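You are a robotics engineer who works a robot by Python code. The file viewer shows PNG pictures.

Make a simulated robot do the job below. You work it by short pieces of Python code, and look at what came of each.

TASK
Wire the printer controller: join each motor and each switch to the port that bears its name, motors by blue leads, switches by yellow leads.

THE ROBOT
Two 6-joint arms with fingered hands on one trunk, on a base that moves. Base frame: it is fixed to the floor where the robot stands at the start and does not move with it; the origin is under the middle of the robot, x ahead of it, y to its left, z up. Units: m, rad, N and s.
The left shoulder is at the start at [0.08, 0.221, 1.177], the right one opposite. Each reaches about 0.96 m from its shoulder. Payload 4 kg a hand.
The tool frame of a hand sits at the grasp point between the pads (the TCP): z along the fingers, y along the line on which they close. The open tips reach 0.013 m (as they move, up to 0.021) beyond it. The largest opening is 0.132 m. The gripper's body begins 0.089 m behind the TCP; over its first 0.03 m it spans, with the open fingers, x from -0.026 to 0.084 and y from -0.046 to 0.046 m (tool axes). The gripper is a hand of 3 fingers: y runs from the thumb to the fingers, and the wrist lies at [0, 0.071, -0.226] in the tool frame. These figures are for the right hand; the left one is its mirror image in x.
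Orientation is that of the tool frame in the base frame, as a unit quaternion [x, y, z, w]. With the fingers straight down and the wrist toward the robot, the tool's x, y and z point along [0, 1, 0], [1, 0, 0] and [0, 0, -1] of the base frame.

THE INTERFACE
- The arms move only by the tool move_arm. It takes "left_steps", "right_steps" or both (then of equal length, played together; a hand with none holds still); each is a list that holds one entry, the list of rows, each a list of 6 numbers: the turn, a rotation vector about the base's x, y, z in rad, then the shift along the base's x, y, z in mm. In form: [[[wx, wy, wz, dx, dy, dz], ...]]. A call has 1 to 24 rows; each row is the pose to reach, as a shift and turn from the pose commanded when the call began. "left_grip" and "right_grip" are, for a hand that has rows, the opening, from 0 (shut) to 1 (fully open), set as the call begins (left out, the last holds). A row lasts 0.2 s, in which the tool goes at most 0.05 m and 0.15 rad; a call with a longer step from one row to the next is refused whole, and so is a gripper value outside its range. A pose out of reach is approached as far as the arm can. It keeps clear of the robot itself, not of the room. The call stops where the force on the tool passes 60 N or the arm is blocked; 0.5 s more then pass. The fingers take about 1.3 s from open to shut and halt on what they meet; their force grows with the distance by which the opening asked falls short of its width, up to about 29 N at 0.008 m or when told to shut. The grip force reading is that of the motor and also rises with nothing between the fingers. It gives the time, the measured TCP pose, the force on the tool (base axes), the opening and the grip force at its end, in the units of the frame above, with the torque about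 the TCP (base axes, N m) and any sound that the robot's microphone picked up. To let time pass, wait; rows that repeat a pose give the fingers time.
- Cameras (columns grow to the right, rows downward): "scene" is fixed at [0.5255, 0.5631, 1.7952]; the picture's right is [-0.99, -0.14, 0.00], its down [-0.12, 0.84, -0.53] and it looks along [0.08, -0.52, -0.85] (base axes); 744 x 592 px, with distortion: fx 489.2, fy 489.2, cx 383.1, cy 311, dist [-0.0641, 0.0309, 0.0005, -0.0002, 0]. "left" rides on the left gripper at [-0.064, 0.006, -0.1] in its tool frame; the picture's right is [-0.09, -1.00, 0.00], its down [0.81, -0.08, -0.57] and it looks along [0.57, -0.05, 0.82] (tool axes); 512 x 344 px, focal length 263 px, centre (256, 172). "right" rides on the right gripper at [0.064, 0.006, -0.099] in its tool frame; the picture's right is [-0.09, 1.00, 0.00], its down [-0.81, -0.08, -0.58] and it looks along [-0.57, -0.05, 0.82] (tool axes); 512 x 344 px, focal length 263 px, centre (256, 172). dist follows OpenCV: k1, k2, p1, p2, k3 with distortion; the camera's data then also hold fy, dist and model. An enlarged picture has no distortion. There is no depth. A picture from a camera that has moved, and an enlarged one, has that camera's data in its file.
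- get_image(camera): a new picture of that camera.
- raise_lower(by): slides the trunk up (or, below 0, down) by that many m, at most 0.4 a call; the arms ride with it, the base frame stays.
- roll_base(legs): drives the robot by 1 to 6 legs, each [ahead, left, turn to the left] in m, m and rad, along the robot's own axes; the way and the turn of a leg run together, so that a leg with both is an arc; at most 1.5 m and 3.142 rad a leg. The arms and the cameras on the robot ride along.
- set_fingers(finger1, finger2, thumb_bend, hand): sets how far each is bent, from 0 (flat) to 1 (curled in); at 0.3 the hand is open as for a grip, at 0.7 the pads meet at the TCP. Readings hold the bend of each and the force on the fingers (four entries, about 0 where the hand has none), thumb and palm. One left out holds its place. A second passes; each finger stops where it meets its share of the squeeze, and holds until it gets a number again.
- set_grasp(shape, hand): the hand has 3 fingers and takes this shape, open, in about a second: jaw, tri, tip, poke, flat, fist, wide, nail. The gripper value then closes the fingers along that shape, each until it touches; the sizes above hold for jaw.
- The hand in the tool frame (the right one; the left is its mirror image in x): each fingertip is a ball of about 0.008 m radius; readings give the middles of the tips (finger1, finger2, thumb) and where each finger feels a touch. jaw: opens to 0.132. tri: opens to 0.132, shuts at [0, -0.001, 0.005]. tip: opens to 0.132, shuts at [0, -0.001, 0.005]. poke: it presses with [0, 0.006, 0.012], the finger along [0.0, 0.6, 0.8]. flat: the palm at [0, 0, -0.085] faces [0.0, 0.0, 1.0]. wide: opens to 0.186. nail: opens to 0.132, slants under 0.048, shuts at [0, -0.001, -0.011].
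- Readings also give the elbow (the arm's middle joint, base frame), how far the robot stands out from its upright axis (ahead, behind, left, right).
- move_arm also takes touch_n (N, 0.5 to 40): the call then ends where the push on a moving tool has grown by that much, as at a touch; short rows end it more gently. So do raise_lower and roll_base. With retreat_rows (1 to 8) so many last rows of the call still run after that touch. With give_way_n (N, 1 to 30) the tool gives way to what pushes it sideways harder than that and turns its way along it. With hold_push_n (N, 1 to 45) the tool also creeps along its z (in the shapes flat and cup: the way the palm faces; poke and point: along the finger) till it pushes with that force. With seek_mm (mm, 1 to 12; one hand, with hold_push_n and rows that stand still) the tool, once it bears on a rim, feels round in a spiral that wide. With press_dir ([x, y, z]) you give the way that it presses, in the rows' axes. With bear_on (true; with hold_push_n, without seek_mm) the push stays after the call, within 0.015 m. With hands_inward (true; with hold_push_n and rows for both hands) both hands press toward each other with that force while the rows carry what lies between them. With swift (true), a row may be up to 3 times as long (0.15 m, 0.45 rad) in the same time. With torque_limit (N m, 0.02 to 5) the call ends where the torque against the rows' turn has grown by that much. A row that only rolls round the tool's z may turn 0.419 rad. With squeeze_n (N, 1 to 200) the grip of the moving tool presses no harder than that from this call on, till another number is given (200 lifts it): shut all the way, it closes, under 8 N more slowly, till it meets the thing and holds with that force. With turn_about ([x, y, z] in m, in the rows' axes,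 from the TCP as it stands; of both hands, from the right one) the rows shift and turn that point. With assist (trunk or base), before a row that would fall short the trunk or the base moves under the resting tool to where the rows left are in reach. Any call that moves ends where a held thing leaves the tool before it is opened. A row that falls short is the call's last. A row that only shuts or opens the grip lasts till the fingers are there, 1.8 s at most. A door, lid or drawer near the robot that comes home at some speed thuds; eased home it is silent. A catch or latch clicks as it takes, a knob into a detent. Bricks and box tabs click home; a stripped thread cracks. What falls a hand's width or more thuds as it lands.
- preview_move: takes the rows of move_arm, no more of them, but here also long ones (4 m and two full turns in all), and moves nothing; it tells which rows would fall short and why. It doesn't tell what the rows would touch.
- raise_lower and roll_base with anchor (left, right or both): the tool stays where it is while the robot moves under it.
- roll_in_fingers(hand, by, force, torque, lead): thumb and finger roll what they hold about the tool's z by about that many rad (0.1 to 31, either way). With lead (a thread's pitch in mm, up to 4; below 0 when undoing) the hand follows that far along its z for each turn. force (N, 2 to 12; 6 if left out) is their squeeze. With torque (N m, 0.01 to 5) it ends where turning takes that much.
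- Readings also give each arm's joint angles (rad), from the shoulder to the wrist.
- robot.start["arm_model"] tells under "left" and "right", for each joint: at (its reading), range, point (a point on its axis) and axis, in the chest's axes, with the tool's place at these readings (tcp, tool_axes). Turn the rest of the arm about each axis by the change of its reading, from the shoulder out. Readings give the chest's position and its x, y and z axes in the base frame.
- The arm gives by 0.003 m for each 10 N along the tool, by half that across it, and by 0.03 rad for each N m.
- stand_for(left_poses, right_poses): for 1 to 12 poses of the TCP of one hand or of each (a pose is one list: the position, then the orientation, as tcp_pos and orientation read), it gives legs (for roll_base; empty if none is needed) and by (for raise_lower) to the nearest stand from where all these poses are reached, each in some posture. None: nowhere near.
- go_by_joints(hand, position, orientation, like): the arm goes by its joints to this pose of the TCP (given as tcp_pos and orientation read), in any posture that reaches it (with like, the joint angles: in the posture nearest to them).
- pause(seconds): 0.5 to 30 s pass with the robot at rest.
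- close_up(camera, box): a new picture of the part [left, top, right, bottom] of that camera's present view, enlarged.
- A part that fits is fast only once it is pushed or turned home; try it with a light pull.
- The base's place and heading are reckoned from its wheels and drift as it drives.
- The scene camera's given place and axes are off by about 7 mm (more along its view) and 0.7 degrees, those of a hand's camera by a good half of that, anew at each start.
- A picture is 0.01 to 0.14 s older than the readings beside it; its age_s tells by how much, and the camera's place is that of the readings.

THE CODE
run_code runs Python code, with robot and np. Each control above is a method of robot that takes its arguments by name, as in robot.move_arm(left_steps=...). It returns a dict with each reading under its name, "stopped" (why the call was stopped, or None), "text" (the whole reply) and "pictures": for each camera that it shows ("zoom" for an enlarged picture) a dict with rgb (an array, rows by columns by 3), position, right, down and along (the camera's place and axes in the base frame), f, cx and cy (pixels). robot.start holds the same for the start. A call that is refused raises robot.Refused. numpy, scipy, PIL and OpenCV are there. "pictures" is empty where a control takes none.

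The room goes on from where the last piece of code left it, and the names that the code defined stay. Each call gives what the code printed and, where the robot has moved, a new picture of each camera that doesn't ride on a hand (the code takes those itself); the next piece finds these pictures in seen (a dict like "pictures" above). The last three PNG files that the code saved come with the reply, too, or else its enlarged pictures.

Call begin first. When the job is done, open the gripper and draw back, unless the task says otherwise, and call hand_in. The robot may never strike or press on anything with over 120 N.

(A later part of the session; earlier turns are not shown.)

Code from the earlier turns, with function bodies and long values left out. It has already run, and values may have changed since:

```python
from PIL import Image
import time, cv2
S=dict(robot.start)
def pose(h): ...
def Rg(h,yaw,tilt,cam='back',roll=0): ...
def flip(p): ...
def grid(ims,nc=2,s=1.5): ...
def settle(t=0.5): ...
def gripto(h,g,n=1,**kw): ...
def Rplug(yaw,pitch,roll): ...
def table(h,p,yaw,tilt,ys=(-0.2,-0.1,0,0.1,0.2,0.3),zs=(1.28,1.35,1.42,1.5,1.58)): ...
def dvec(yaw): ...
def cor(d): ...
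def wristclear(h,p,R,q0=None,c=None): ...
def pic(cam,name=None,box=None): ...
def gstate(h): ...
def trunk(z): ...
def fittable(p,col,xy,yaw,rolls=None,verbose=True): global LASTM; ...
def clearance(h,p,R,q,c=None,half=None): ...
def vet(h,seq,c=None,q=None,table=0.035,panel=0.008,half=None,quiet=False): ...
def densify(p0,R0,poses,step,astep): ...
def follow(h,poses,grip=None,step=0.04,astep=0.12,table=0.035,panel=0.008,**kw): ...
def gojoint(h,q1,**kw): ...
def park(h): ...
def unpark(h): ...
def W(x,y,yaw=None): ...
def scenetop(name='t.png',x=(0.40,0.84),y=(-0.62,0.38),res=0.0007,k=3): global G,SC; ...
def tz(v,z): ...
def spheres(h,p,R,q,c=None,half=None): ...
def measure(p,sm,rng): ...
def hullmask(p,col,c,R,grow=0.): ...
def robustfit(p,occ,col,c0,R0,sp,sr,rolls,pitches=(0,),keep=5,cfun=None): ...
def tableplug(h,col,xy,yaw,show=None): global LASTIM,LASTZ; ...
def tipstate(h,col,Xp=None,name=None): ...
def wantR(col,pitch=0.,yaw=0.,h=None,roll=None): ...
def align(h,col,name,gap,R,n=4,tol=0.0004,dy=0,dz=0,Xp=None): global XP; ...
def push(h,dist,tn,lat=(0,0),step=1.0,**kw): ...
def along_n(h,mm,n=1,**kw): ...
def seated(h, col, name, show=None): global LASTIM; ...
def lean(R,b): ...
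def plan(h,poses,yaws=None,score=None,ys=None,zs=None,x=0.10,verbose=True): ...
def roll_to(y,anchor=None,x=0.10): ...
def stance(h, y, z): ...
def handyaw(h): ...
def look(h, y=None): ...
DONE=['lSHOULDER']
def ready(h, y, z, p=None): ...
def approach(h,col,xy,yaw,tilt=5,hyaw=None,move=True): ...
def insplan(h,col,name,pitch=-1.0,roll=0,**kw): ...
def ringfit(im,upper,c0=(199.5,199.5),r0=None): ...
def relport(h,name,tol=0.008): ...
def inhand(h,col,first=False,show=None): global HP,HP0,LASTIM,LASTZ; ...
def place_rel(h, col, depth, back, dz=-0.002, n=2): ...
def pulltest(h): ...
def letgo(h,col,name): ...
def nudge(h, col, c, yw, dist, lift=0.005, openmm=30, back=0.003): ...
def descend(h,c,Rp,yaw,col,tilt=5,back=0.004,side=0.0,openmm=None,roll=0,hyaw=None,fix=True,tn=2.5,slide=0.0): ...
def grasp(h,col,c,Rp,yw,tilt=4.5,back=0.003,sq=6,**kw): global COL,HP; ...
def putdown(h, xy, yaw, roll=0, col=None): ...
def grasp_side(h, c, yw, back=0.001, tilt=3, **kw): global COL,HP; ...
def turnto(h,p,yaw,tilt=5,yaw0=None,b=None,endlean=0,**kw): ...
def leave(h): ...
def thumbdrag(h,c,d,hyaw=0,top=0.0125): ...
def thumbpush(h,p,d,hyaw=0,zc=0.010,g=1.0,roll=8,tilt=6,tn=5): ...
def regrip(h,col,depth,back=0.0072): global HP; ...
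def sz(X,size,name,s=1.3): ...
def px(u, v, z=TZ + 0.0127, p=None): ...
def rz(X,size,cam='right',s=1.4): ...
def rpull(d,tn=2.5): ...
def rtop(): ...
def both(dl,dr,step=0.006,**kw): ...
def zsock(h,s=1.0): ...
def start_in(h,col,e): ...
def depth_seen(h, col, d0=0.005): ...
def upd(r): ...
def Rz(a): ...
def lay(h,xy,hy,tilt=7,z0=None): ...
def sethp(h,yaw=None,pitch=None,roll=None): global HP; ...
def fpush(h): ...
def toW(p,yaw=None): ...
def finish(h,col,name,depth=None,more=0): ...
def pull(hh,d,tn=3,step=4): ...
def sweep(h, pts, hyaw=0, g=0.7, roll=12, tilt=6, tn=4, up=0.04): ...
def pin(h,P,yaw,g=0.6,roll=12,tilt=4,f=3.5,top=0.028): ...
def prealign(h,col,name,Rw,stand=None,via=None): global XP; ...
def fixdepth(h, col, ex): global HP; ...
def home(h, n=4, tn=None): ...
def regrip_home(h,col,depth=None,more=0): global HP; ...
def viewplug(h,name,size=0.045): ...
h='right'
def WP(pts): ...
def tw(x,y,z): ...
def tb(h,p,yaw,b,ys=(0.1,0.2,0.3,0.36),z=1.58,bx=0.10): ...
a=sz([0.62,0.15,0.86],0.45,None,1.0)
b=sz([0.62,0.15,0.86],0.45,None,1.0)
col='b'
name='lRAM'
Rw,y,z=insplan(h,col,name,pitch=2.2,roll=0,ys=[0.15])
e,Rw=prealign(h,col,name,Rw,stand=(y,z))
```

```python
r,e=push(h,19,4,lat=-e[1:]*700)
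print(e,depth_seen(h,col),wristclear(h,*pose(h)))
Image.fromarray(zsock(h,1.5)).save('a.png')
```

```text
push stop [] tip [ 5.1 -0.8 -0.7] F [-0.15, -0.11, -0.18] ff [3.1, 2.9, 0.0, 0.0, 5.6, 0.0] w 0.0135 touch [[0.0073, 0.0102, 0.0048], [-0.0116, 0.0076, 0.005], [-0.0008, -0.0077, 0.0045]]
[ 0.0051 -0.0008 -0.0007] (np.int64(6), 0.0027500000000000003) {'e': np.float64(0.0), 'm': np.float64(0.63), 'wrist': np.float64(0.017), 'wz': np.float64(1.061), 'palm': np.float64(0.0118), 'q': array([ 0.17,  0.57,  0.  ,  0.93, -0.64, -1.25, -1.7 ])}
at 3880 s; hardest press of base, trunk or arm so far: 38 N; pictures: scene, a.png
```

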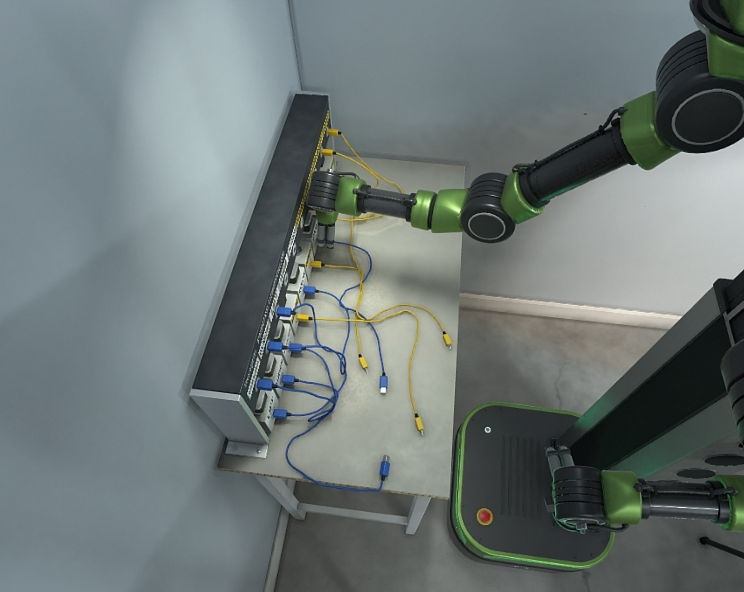

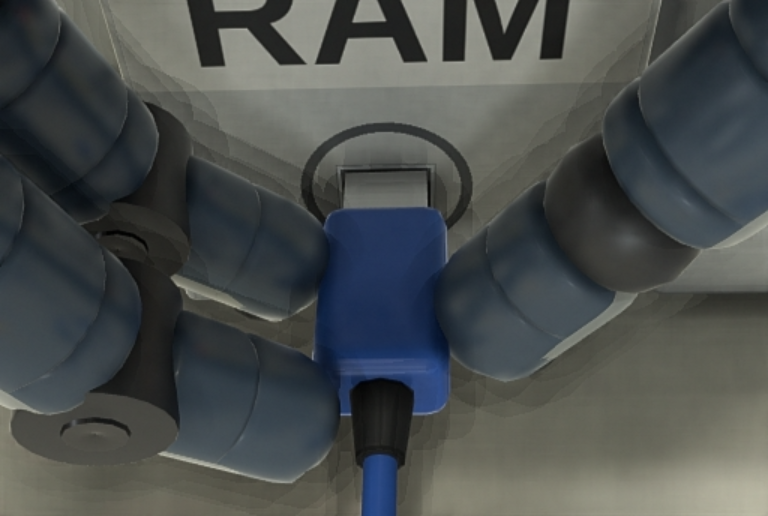

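```python
gripto(h,0.0,squeeze_n=10)
r,e=push(h,8,8,step=.6,lat=(0.3,0.5))
print(e,depth_seen(h,col),wristclear(h,*pose(h)))
Image.fromarray(zsock(h,1.5)).save('a.png')
```

```text
push stop [] tip [ 8.3 -0.   1.6] F [-2.29, 0.11, 0.16] ff [4.9, 5.1, 0.1, 0.0, 8.8, 0.0] w 0.0129 touch [[0.0071, 0.0099, 0.0045], [-0.0109, 0.0079, 0.0056], [-0.0012, -0.0081, 0.0043]]
[ 0.0083 -0.      0.0016] (np.int64(6), 0.00825) {'e': np.float64(0.0001), 'm': np.float64(0.59), 'wrist': np.float64(0.0131), 'wz': np.float64(1.06), 'palm': np.float64(0.0078), 'q': array([ 0.16,  0.58,  0.  ,  0.89, -0.65, -1.24, -1.69])}
at 3884 s; hardest press of base, trunk or arm so far: 38 N; pictures: scene, a.png
```

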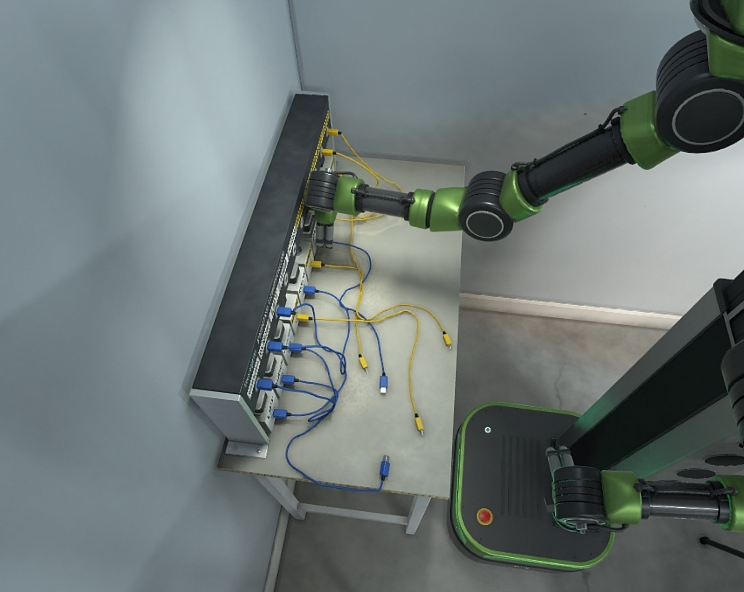

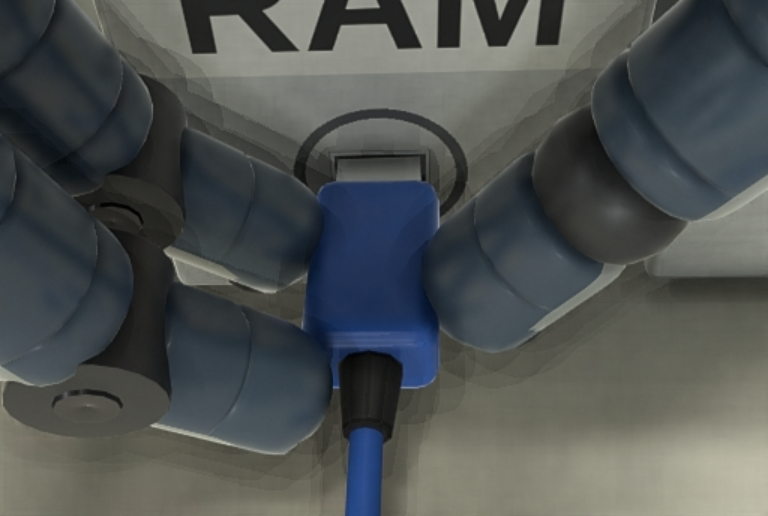

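```python
ok=finish(h,col,name,more=3.5);print(ok,DONE)
```

```text
depth after opening 6 0.00725
t 3891.7 w 0.0096 ff [7.4, 10.5, 0.0, 0.1, 20.2, 0.1] tips [[0.0124, 0.011, 0.0056], [-0.0117, 0.0119, 0.0057], [0.001, -0.0139, 0.0038]] touch [[0.0117, 0.0045, 0.0048], [-0.0103, 0.0071, 0.0051], [-0.001, -0.009, 0.004]]
{'e': np.float64(0.0001), 'm': np.float64(0.69), 'wrist': np.float64(0.0296), 'wz': np.float64(1.056), 'palm': np.float64(0.019), 'q': array([ 0.17,  0.52,  0.  ,  0.99, -0.64, -1.21, -1.67])}
push stop [] tip [11.4  0.1 -1.1] F [-2.75, -2.54, 1.5] ff [7.7, 10.4, 0.1, 0.0, 22.4, 0.0] w 0.0096 touch [[0.0123, 0.0048, 0.0057], [-0.0102, 0.0074, 0.0042], [-0.0007, -0.0085, 0.004]]
  SOUND (3900.9, 'heard: snap')
push full ['heard: snap'] tip [13.4  1.8 -2.4] F [-18.06, -3.88, 4.19] ff [7.9, 11.1, 0.0, 0.1, 23.9, 0.1] w 0.0096 touch [[0.0121, 0.0045, 0.0055], [-0.0113, 0.0064, 0.0056], [-0.0015, -0.0079, 0.0039]]
snap True (np.int64(6), 0.009250000000000001)
pull [-13.4, -8.7, -4.4, -2.0, 0.8, 0.9, 2.9]
True ['lSHOULDER', 'lEMPTY', 'lAUGER', 'lLIFT', 'uLIFT', 'uSHOULDER', 'uELBOW', 'lELBOW', 'lHOME', 'lPROBE', 'lLIMIT', 'uEMPTY', 'lSTOP', 'uSTOP', 'lRAM']
at 3915 s; hardest press of base, trunk or arm so far: 38 N; pictures: scene, a.png
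```

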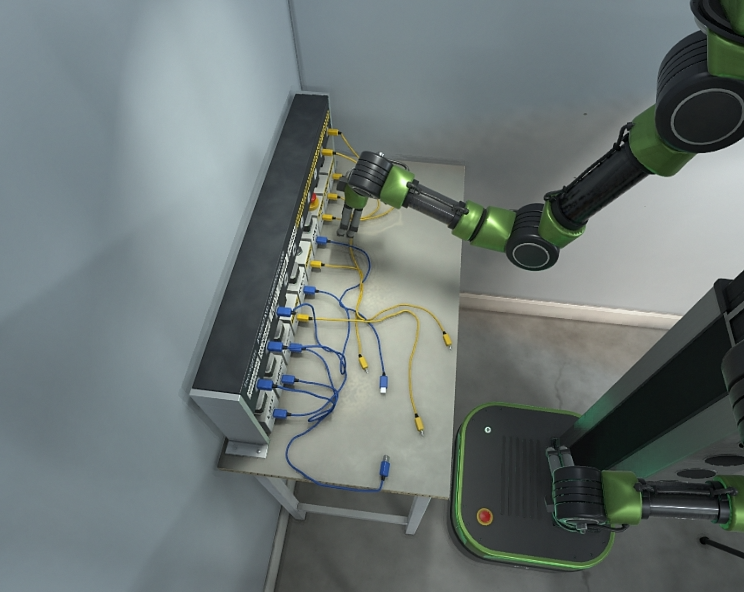

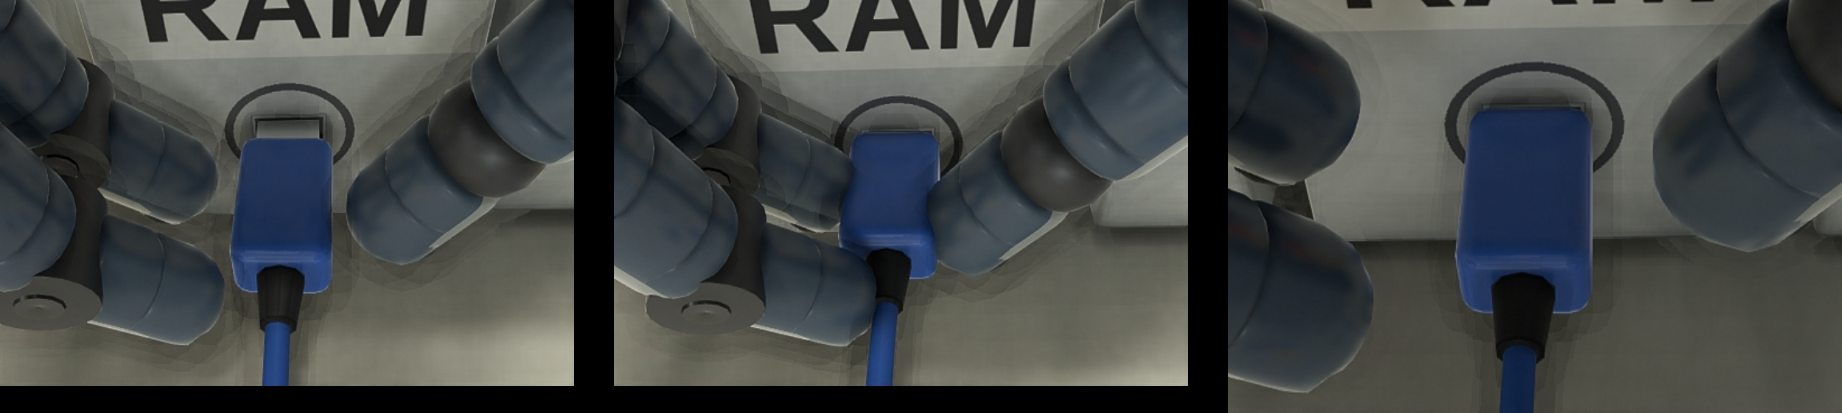

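```python
follow(h,[([0.66,-0.25,0.93],Rg(h,0,12))],table=0.02,panel=0.0);trunk(1.55)
follow(h,[([0.52,-0.30,1.0],Rg(h,0,15))])
scenetop('top.png',x=(0.40,0.84),y=(-0.32,0.30),res=0.0004)
```

```text
at 3920 s; hardest press of base, trunk or arm so far: 38 N; pictures: scene, top.png
```

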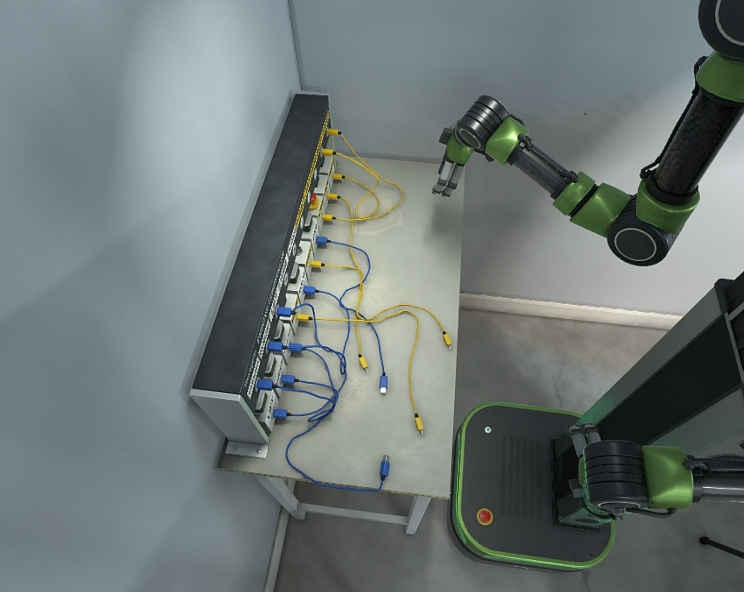

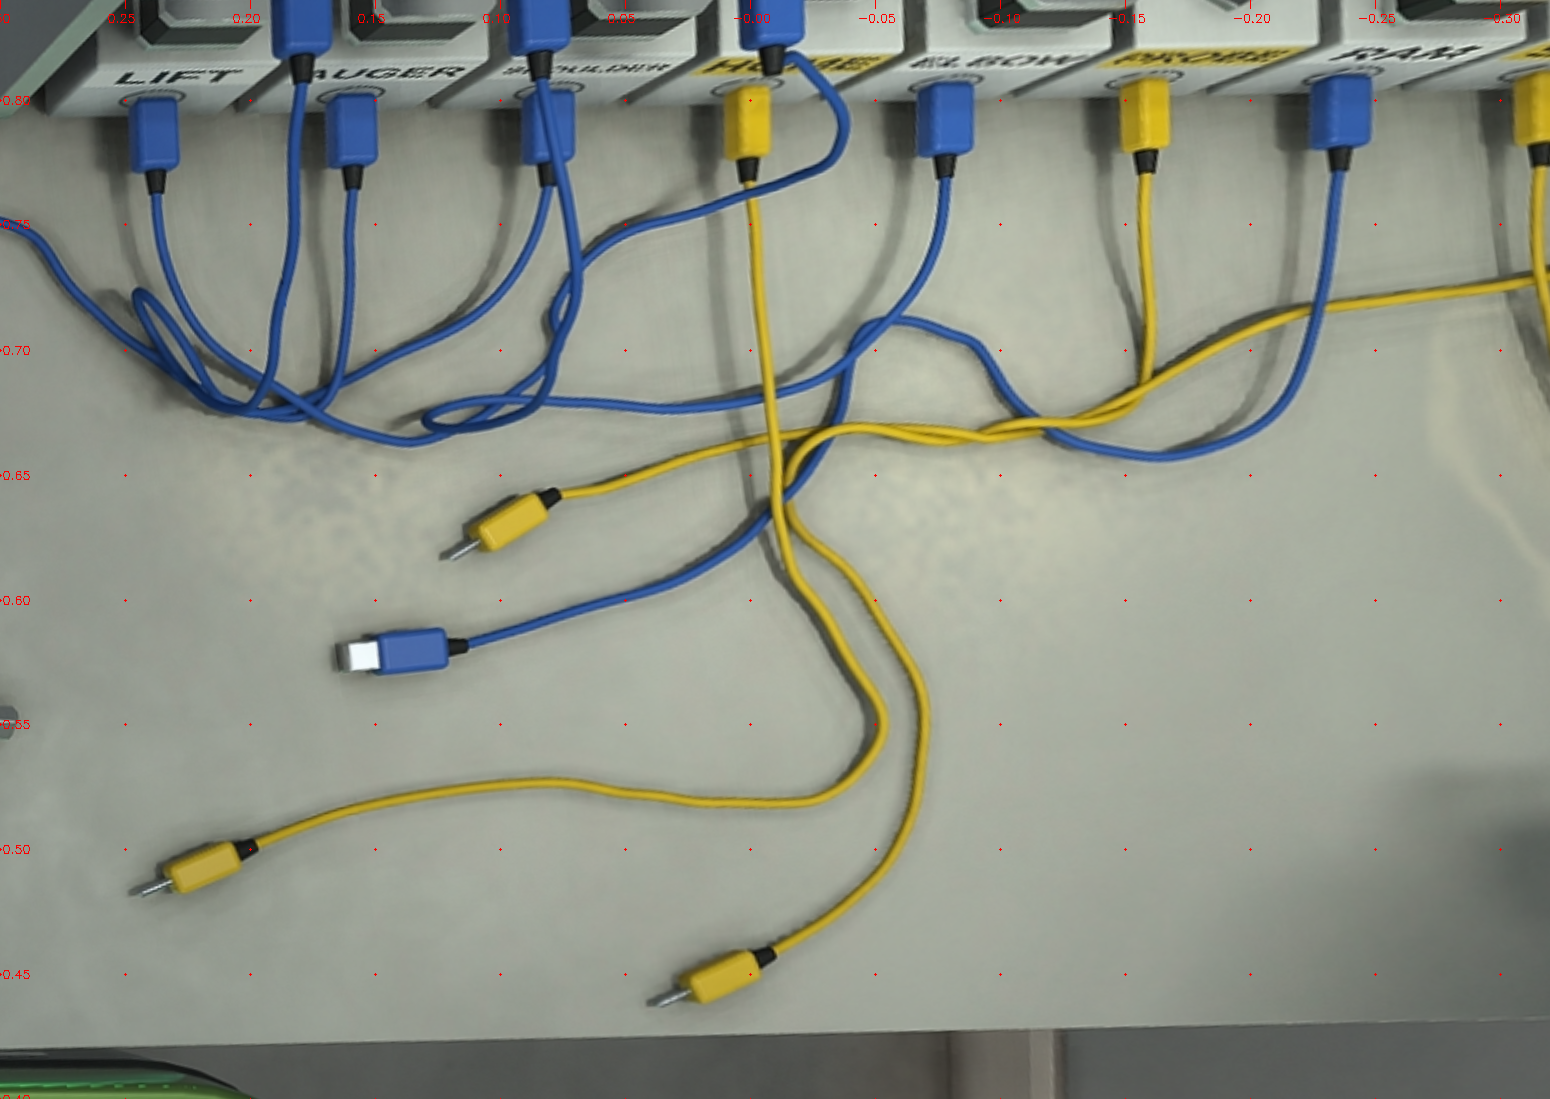

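```python
trunk(1.58);roll_to(0.33)
follow(h,[([0.62,-0.08,1.03],Rg(h,0,28))],grip=1.0);look(h);gripto(h,0.36)
xy,yw=W(0.631,0.096,-238)
for z in (0.815,0.855): table(h,np.r_[xy,z],yw,5,ys=(0.2,0.26,0.33,0.38),zs=(1.5,1.54,1.58))
turnto(h,tw(0.52,-0.15,0.94),-100,5,endlean=25);turnto(h,tw(0.55,0.06,0.92),-220,5);turnto(h,np.r_[xy,0.89],yw,5)
follow(h,[(np.r_[xy,0.855]-0.003*dvec(yw),Rg(h,yw,5))],table=0.02,panel=0.003);settle()
c,Rp,yw=tableplug(h,'y',xy,yw);yw-=360*(yw>0)
Image.fromarray(grid([cv2.resize(flip(pic(h))['rgb'],None,fx=1.5,fy=1.5),LASTIM],2,1)).save('a.png')
```

```text
loc 4 ports; d [ 0.0005 -0.0023  0.0002  0.001   0.0001  0.0001  0.0001] med res mm 0.005
right [0.642 0.09  0.815] -238.06072442746074 5   y: (0.2, 0.26, 0.33, 0.38)
1.5  0.46  0.62  0.80  0.89
1.54  0.55  0.63  0.72  0.72
1.58  0.42  0.50  0.54  0.47
right [0.642 0.09  0.855] -238.06072442746074 5   y: (0.2, 0.26, 0.33, 0.38)
1.5  0.39  0.55  0.72  0.83
1.54  0.46  0.62  0.80  0.89
1.58  0.55  0.63  0.72  0.72
table fit q 0.71 out 0.000 [0.6445 0.0904 0.8087] yaw,pitch(down),roll [121.   -0.4   4.1]
at 3940 s; hardest press of base, trunk or arm so far: 38 N; pictures: scene, a.png
```

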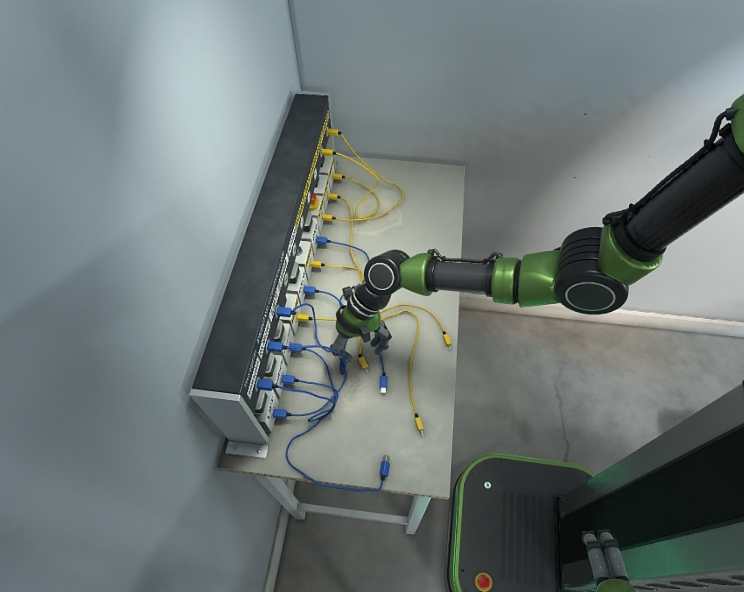

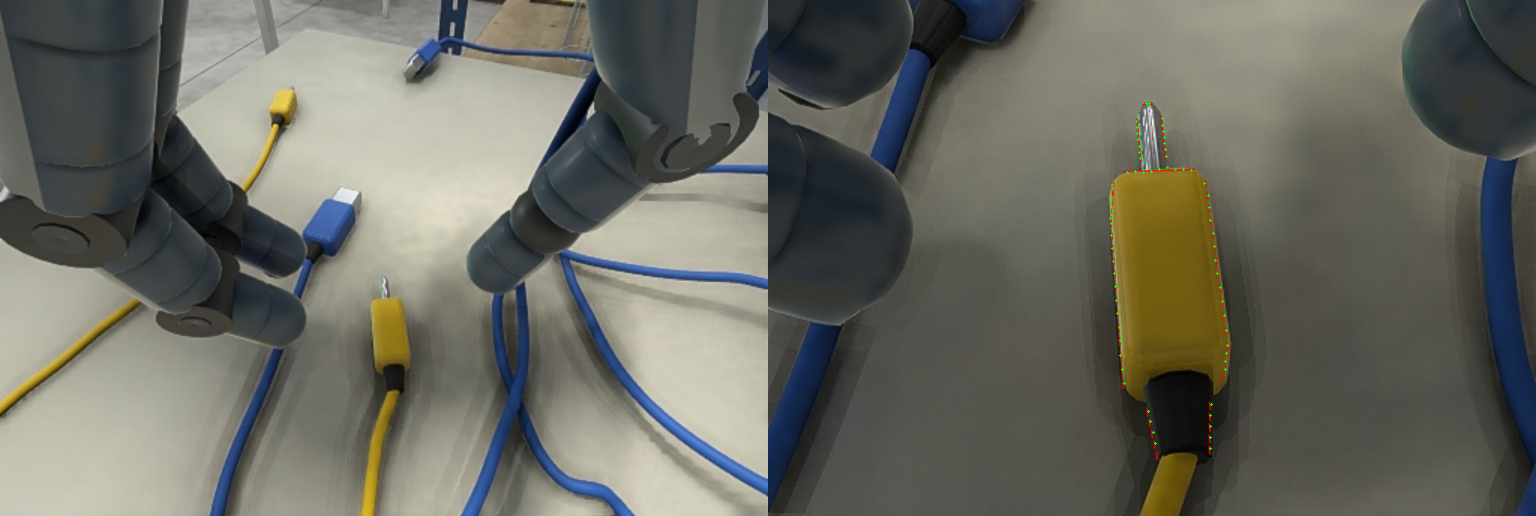

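```python
col='y'
r=upd(robot.raise_lower(by=-0.03,anchor=h));settle()
grasp(h,'y',c,Rplug(np.radians(yw),0,0),yw,back=0.0025,tilt=4.5)
gripto(h,0.0,squeeze_n=12);stance(h,0.28,1.58)
turnto(h,tw(0.60,0.06,0.865),-220,5,table=0.012,step=0.006,astep=0.06,touch_n=3.5)
turnto(h,tw(0.555,-0.03,0.87),-180,5,table=0.012,step=0.006,astep=0.06,touch_n=3.5);settle();print(S[h+'_mean force'])
turnto(h,tw(0.555,-0.13,0.87),-135,5,table=0.012,step=0.006,astep=0.06,touch_n=3.5,endlean=5);settle();print(S[h+'_mean force']);gstate(h)
_=sz([0.62,-0.03,0.82],0.4,'b.png')
```

```text
down: err [-0.6 -1.2] z-TZ 12.7 F [-1.18, 0.01, 1.95] [1.9, 0.0, 0.1, 0.0, 0.0, 0.0] touched
t 3957.1 w 0.0086 ff [3.0, 3.5, 0.1, 0.1, 6.6, 0.0] tips [[0.0124, 0.0129, 0.005], [-0.012, 0.0124, 0.0056], [0.0003, -0.0131, 0.0036]] touch [[0.0112, 0.007, 0.0048], [-0.0106, 0.0063, 0.0063], [-0.0005, -0.0062, 0.0035]]
q 0.76 out 0.000 in hand: fwd,left,up [-0.5 -0.9 -6.4] yaw -3.5 pitch(down) 4.4 roll -9.3
[0.32, -0.28, -0.14]
[-0.07, 0.64, -0.08]
t 3975.0 w 0.0086 ff [5.5, 6.4, 0.1, 0.0, 12.1, 0.0] tips [[0.0124, 0.0129, 0.005], [-0.012, 0.0124, 0.0056], [0.0003, -0.0131, 0.0036]] touch [[0.0117, 0.0075, 0.0054], [-0.0111, 0.0061, 0.0051], [-0.0007, -0.0062, 0.004]]
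at 3975 s; hardest press of base, trunk or arm so far: 38 N; pictures: scene, a.png, b.png
```

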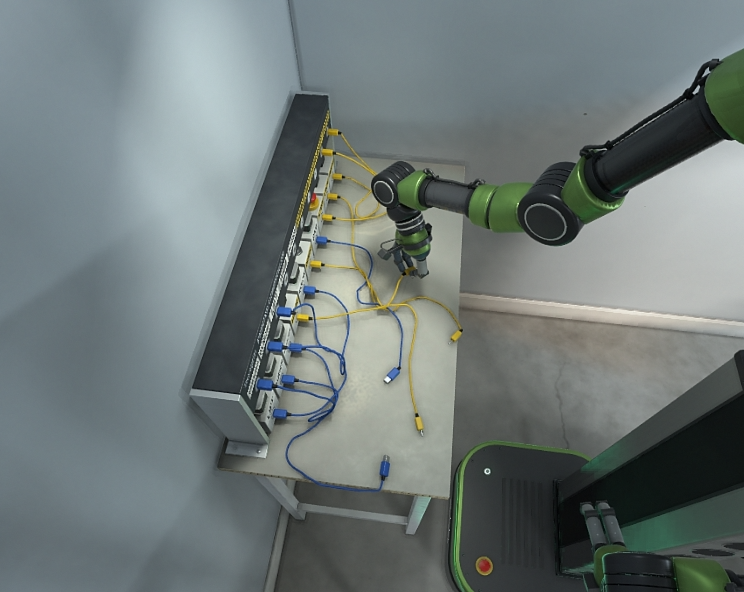

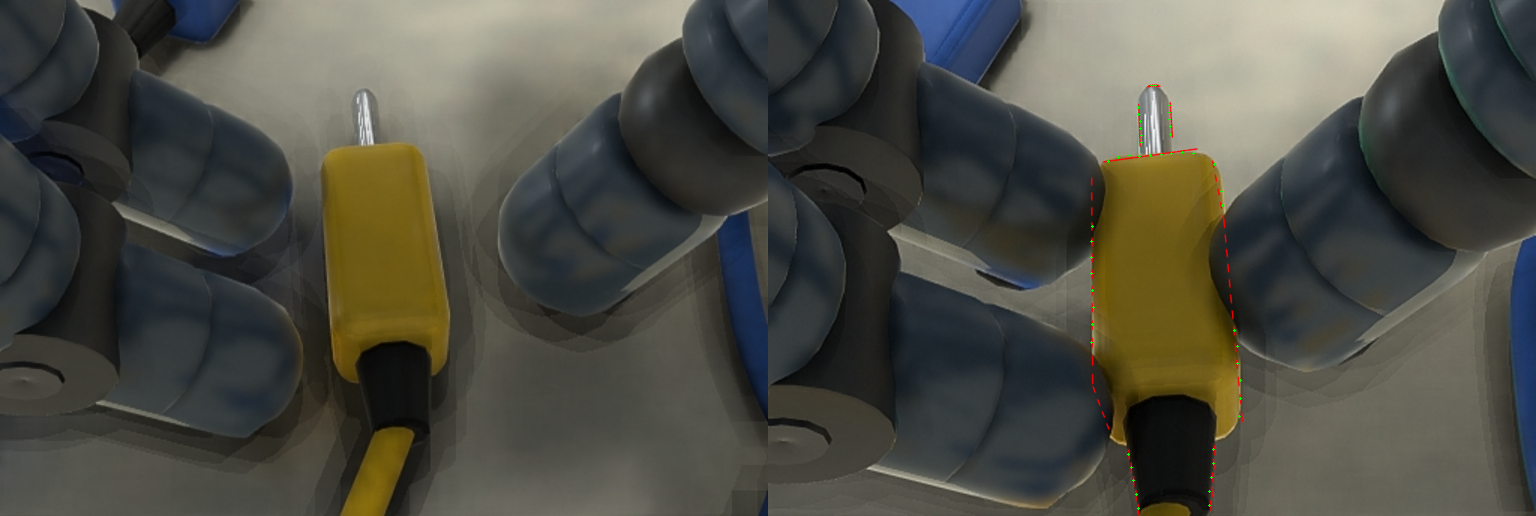

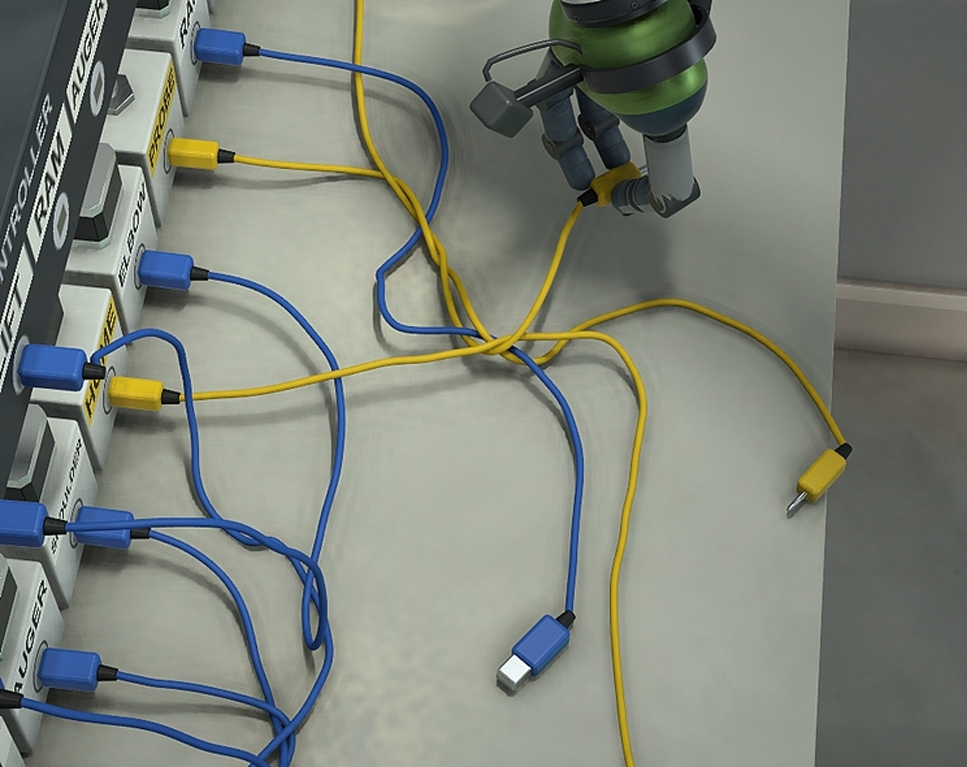

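```python
turnto(h,tw(0.63,-0.17,0.875),-100,5,table=0.012,step=0.006,astep=0.06,touch_n=3.5,endlean=5);settle();print(S[h+'_mean force'])
a=sz([0.58,-0.05,0.82],0.4,None,1.0)
turnto(h,tw(0.675,-0.22,0.89),-70,5,table=0.012,step=0.006,astep=0.06,touch_n=3.5,endlean=3);settle();print(S[h+'_mean force']);gstate(h)
b=sz([0.58,-0.05,0.82],0.4,None,1.0);Image.fromarray(np.hstack([a,b])).save('b.png')
```

```text
Traceback (most recent call last):
  File "code378", line 1, in <module>
    turnto(h,tw(0.63,-0.17,0.875),-100,5,table=0.012,step=0.006,astep=0.06,touch_n=3.5,endlean=5);settle();print(S[h+'_mean force'])
    ~~~~~~^^^^^^^^^^^^^^^^^^^^^^^^^^^^^^^^^^^^^^^^^^^^^^^^^^^^^^^^^^^^^^^^^^^^^^^^^^^^^^^^^^^^^^^
  File "code94", line 13, in turnto
    raise err
  File "code94", line 9, in turnto
    _,mm,_=vet(h,densify(p0,R0,ps,0.04,0.12),table=kw.get('table',.035),panel=kw.get('panel',.008))
           ~~~^^^^^^^^^^^^^^^^^^^^^^^^^^^^^^^^^^^^^^^^^^^^^^^^^^^^^^^^^^^^^^^^^^^^^^^^^^^^^^^^^^^^^
  File "code61", line 23, in vet
    if e>0.003 or np.abs(q1-q).max()>0.7: raise RuntimeError('unreachable %s %s e=%.4f q=%s'%(h,p.round(3),e,q1.round(2)))
                                          ^^^^^^^^^^^^^^^^^^^^^^^^^^^^^^^^^^^^^^^^^^^^^^^^^^^^^^^^^^^^^^^^^^^^^^^^^^^^^^^^
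RuntimeError: unreachable right [ 0.641 -0.176  0.875] e=0.0086 q=[ 0.43  0.86  0.    0.03 -0.2  -1.45 -0.14]
at 3975 s; hardest press of base, trunk or arm so far: 38 N; pictures: none, as the robot has not moved
```

```python
for p_,y_,b_ in ((pose(h)[0],-135,5),(tw(0.63,-0.17,0.875),-100,5),(tw(0.675,-0.22,0.89),-70,3),(tw(0.69,-0.23,0.93),-30,3),(tw(0.72,-0.224,0.985),0,3)): tb(h,p_,y_,b_,ys=(0,0.05,0.1,0.15,0.2,0.28))
roll_to(0.17,h)
turnto(h,tw(0.63,-0.17,0.875),-100,5,table=0.012,step=0.006,astep=0.06,touch_n=3.5,endlean=5);settle();print(S[h+'_mean force'])
a=sz([0.58,-0.05,0.82],0.4,None,1.0)
turnto(h,tw(0.67,-0.21,0.89),-70,5,table=0.012,step=0.006,astep=0.06,touch_n=3.5,endlean=3);settle();print(S[h+'_mean force']);gstate(h)
b=sz([0.58,-0.05,0.82],0.4,None,1.0);Image.fromarray(np.hstack([a,b])).save('b.png')
```

```text
[ 0.567 -0.136  0.87 ] -135 5  0.27  0.22  0.18  0.15  0.14  0.16
[ 0.641 -0.176  0.875] -100 5  0.23  0.22  0.22  0.26  0.08   -  
[ 0.686 -0.226  0.89 ] -70 3   -     -     -     -     -     -  
[ 0.701 -0.236  0.93 ] -30 3  0.32  0.37  0.42  0.48  0.39 -0.09
[ 0.731 -0.23   0.985] 0 3  0.46  0.52  0.58  0.65  0.72  0.56
[-0.27, 0.13, -0.24]
[-0.05, -0.03, -0.58]
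t 3986.5 w 0.0086 ff [5.7, 6.4, 0.1, 0.0, 12.0, 0.0] tips [[0.0124, 0.0129, 0.005], [-0.0119, 0.0107, 0.0047], [0.0003, -0.0131, 0.0036]] touch [[0.0118, 0.0066, 0.0053], [-0.0106, 0.0061, 0.0055], [-0.0003, -0.0055, 0.0046]]
at 3986 s; hardest press of base, trunk or arm so far: 38 N; pictures: scene, b.png
```

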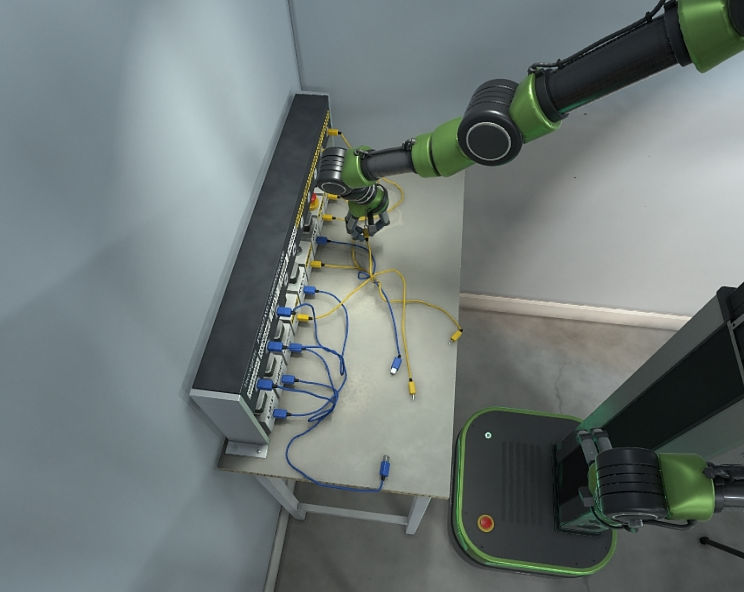

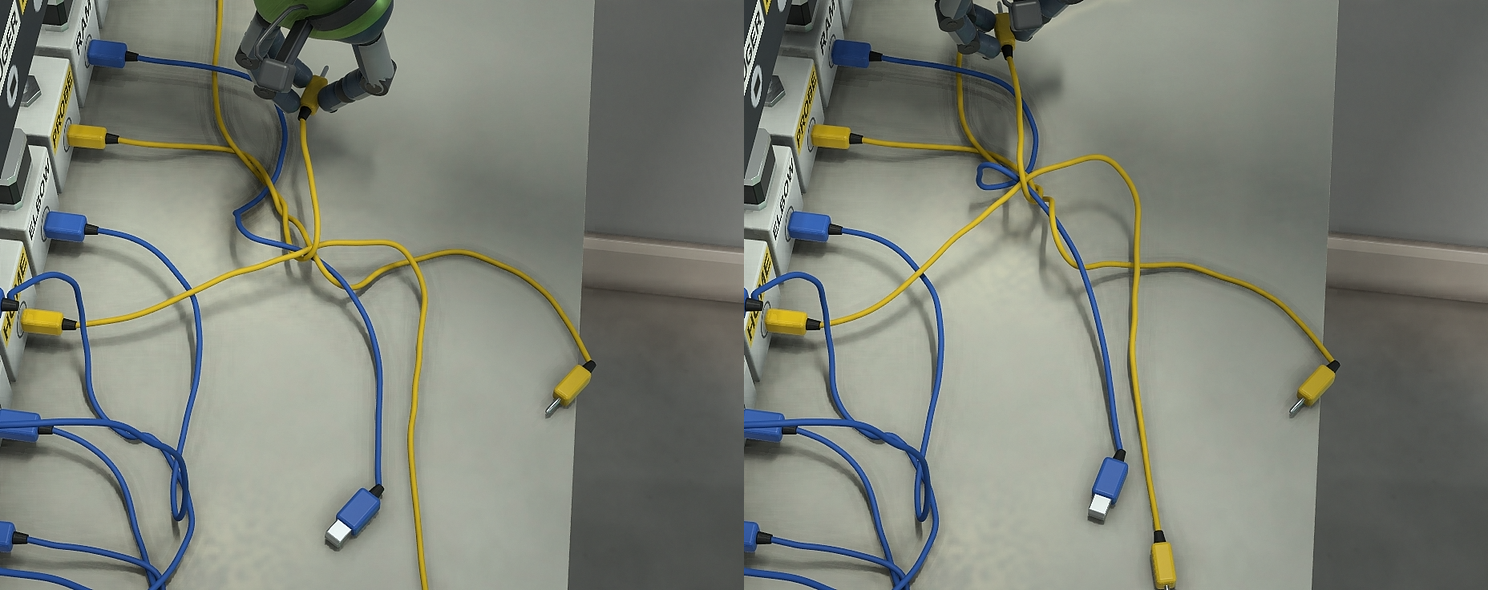

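```python
turnto(h,tw(0.68,-0.225,0.93),-30,5,table=0.012,step=0.006,astep=0.06,touch_n=3.5,endlean=3);settle();print(S[h+'_mean force'])
turnto(h,tw(0.70,-0.224,0.975),0,6,table=0.012,step=0.006,astep=0.06,touch_n=3.5);settle();print(S[h+'_mean force'])
follow(h,[(tw(0.735,-0.224,0.985),Rg(h,0,6))],step=0.004,touch_n=3.5);settle();print(S[h+'_mean force']);gstate(h)
inhand(h,col,show='a.png')
name='uLIMIT';Rw,y,z=insplan(h,col,name,pitch=1.2,roll=0)
_=sz([0.62,-0.07,0.85],0.42,'b.png')
```

```text
[0.18, 0.26, -0.2]
[0.04, 0.09, -0.2]
[-0.46, 0.04, -0.18]
t 3997.6 w 0.0086 ff [5.9, 6.3, 0.1, 0.0, 12.2, 0.0] tips [[0.0124, 0.0129, 0.005], [-0.0119, 0.0107, 0.0047], [0.0003, -0.0131, 0.0036]] touch [[0.0106, 0.007, 0.005], [-0.0113, 0.0064, 0.0043], [0.0003, -0.0067, 0.0039]]
q 0.73 out 0.001 in hand: fwd,left,up [ 0.2 -0.9 -6.5] yaw -3.6 pitch(down) 2.5 roll -9.9
stance y 0.16 z 1.54 margin 0.49 [ 0.17  0.69  0.    0.79 -0.69 -1.3  -1.66]
{'e': np.float64(0.0001), 'm': np.float64(0.49), 'wrist': np.float64(-0.0009), 'wz': np.float64(1.209), 'palm': np.float64(0.0004), 'q': array([ 0.17,  0.69,  0.  ,  0.79, -0.69, -1.3 , -1.66])}
at 3998 s; hardest press of base, trunk or arm so far: 38 N; pictures: scene, a.png, b.png
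```

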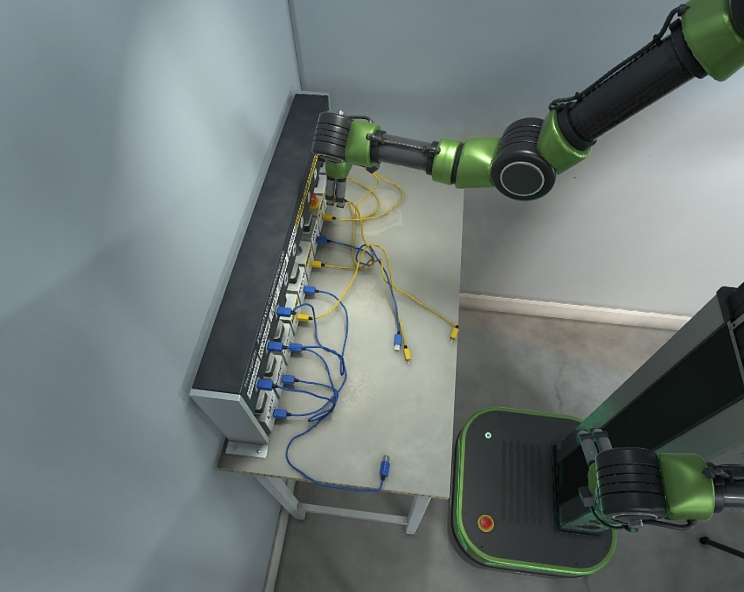

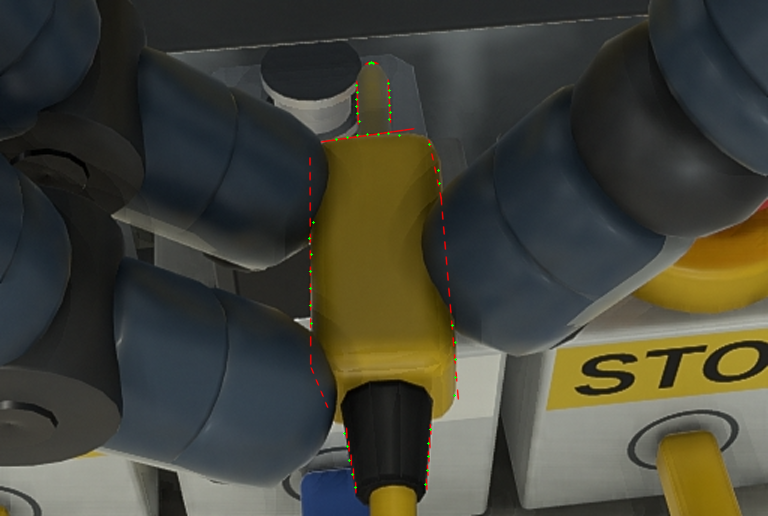

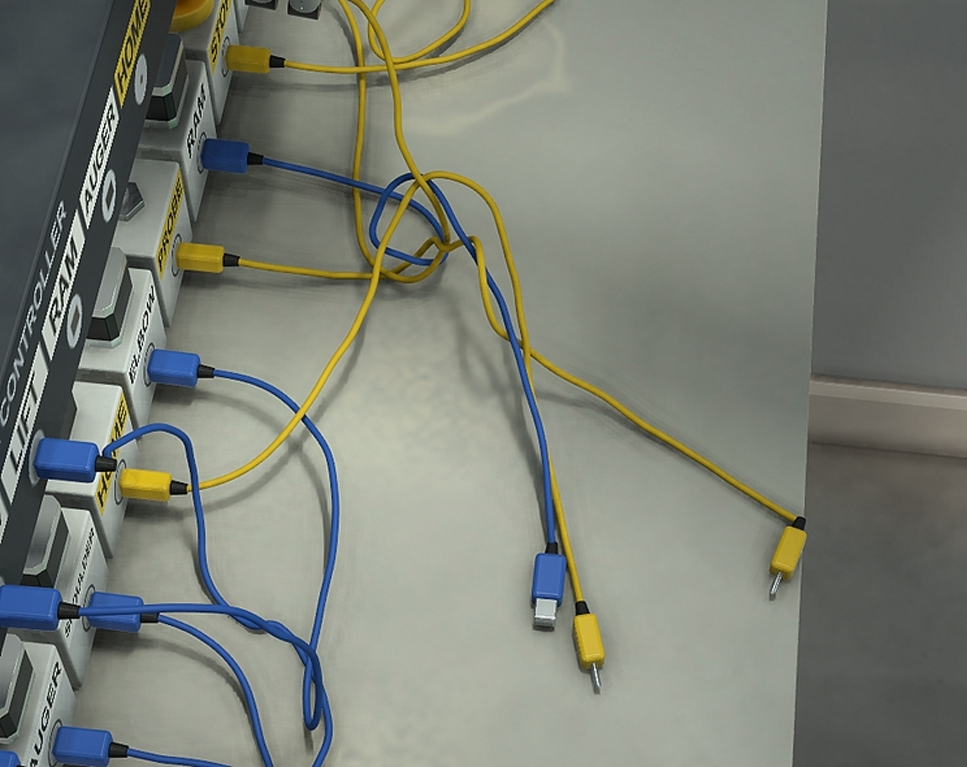

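```python
Rw,y,z=insplan(h,col,name,pitch=2.0,roll=0)
e,Rw=prealign(h,col,name,Rw,stand=(y,z),via=[(0.045,0,0.0),(0.03,0,0)])
print(S[h+'_mean force'])
Image.fromarray(grid([cv2.resize(flip(pic(h))['rgb'],None,fx=1.5,fy=1.5),zsock(h,1.5)],2,1)).save('a.png')
```

```text
stance y 0.16 z 1.54 margin 0.51 [ 0.17  0.68  0.    0.81 -0.69 -1.29 -1.66]
{'e': np.float64(0.0001), 'm': np.float64(0.51), 'wrist': np.float64(0.002), 'wz': np.float64(1.209), 'palm': np.float64(0.0022), 'q': array([ 0.17,  0.68,  0.  ,  0.81, -0.69, -1.29, -1.66])}
loc 1 ports; d [ 0.0001  0.0009  0.      0.      0.     -0.      0.    ] med res mm 0.0
q 0.76 out 0.001 in hand: fwd,left,up [ 0.3 -0.7 -6.6] yaw -3.5 pitch(down) 2.3 roll -9.4
q 0.78 out 0.000 in hand: fwd,left,up [ 0.3 -0.7 -6.5] yaw -3.4 pitch(down) 3.1 roll -8.8
  seen [0.9 0.6 1.7] tip rel [-13.2  -0.5  -2.3] ypr [ 0.2 -1.4 -9.7]
  seen [-0.4  1.1 -1. ] tip rel [-12.1   0.2   0.5] ypr [ 0.2 -1.9 -9.7]
q 0.73 out 0.000 in hand: fwd,left,up [ 0.3 -0.8 -6.4] yaw -3.3 pitch(down) 3.6 roll -9.0
  seen [-0.4  1.1 -1. ] tip rel [-12.    0.2   0.3] ypr [ 0.3 -1.4 -9.8]
[-0.25, 0.15, -0.15]
at 4006 s; hardest press of base, trunk or arm so far: 38 N; pictures: scene, a.png
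```

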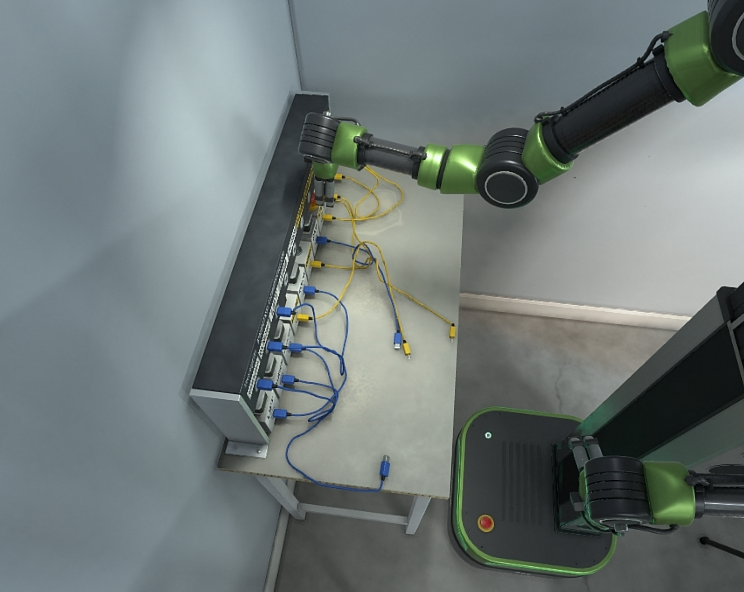

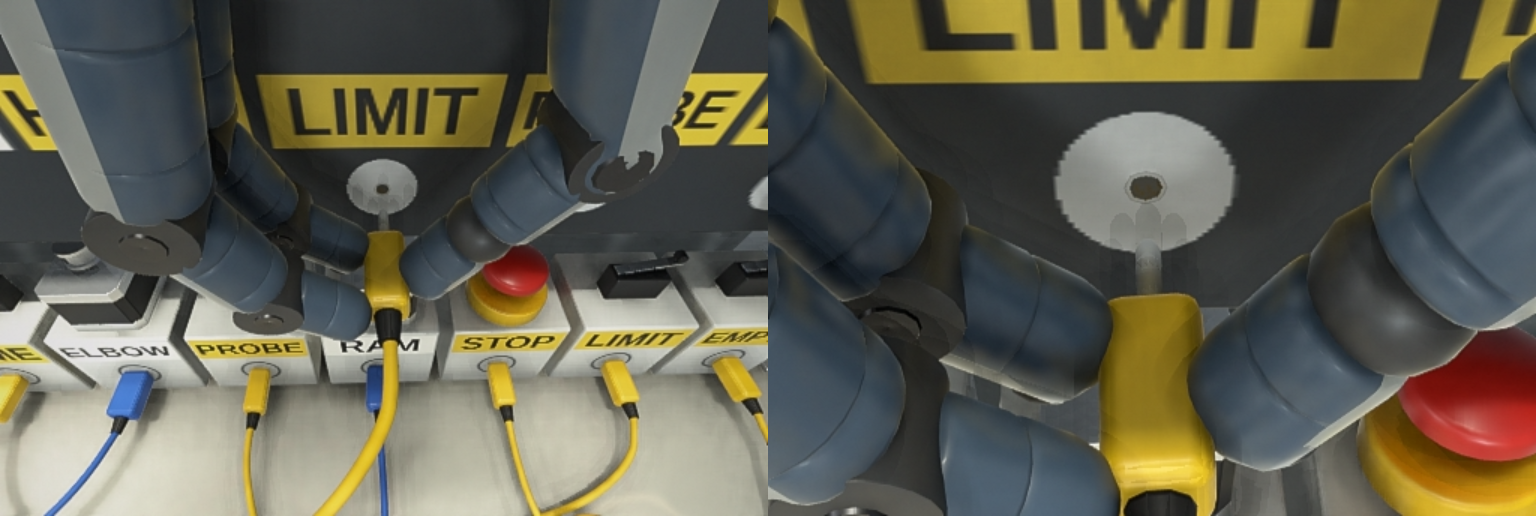

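```python
r,e=push(h,20,4,lat=-e[1:]*700)
if e[0]<0.0012 and not r['stopped']: r,e=push(h,6,4)
if e[0]>0.0015: r,e=push(h,9,9,step=.6)
print(e,depth_seen(h,col))
Image.fromarray(zsock(h,1.5)).save('a.png')
```

```text
push stop [] tip [4.2 0.3 2.2] F [-1.57, -1.06, 0.2] ff [6.7, 5.8, 0.1, 0.1, 13.2, 0.1] w 0.0092 touch [[0.0104, 0.0083, 0.0044], [-0.0108, 0.0063, 0.0047], [0.0005, -0.0062, 0.0043]]
push stop [] tip [ 8.3 -1.   0.8] F [-5.05, 0.15, 1.69] ff [6.3, 6.5, 0.0, 0.0, 13.2, 0.0] w 0.0097 touch [[0.0125, 0.0079, 0.0043], [-0.0117, 0.0062, 0.0053], [-0.0002, -0.0059, 0.0042]]
[ 0.0083 -0.001   0.0008] (np.int64(6), 0.007875)
at 4015 s; hardest press of base, trunk or arm so far: 38 N; pictures: scene, a.png
```

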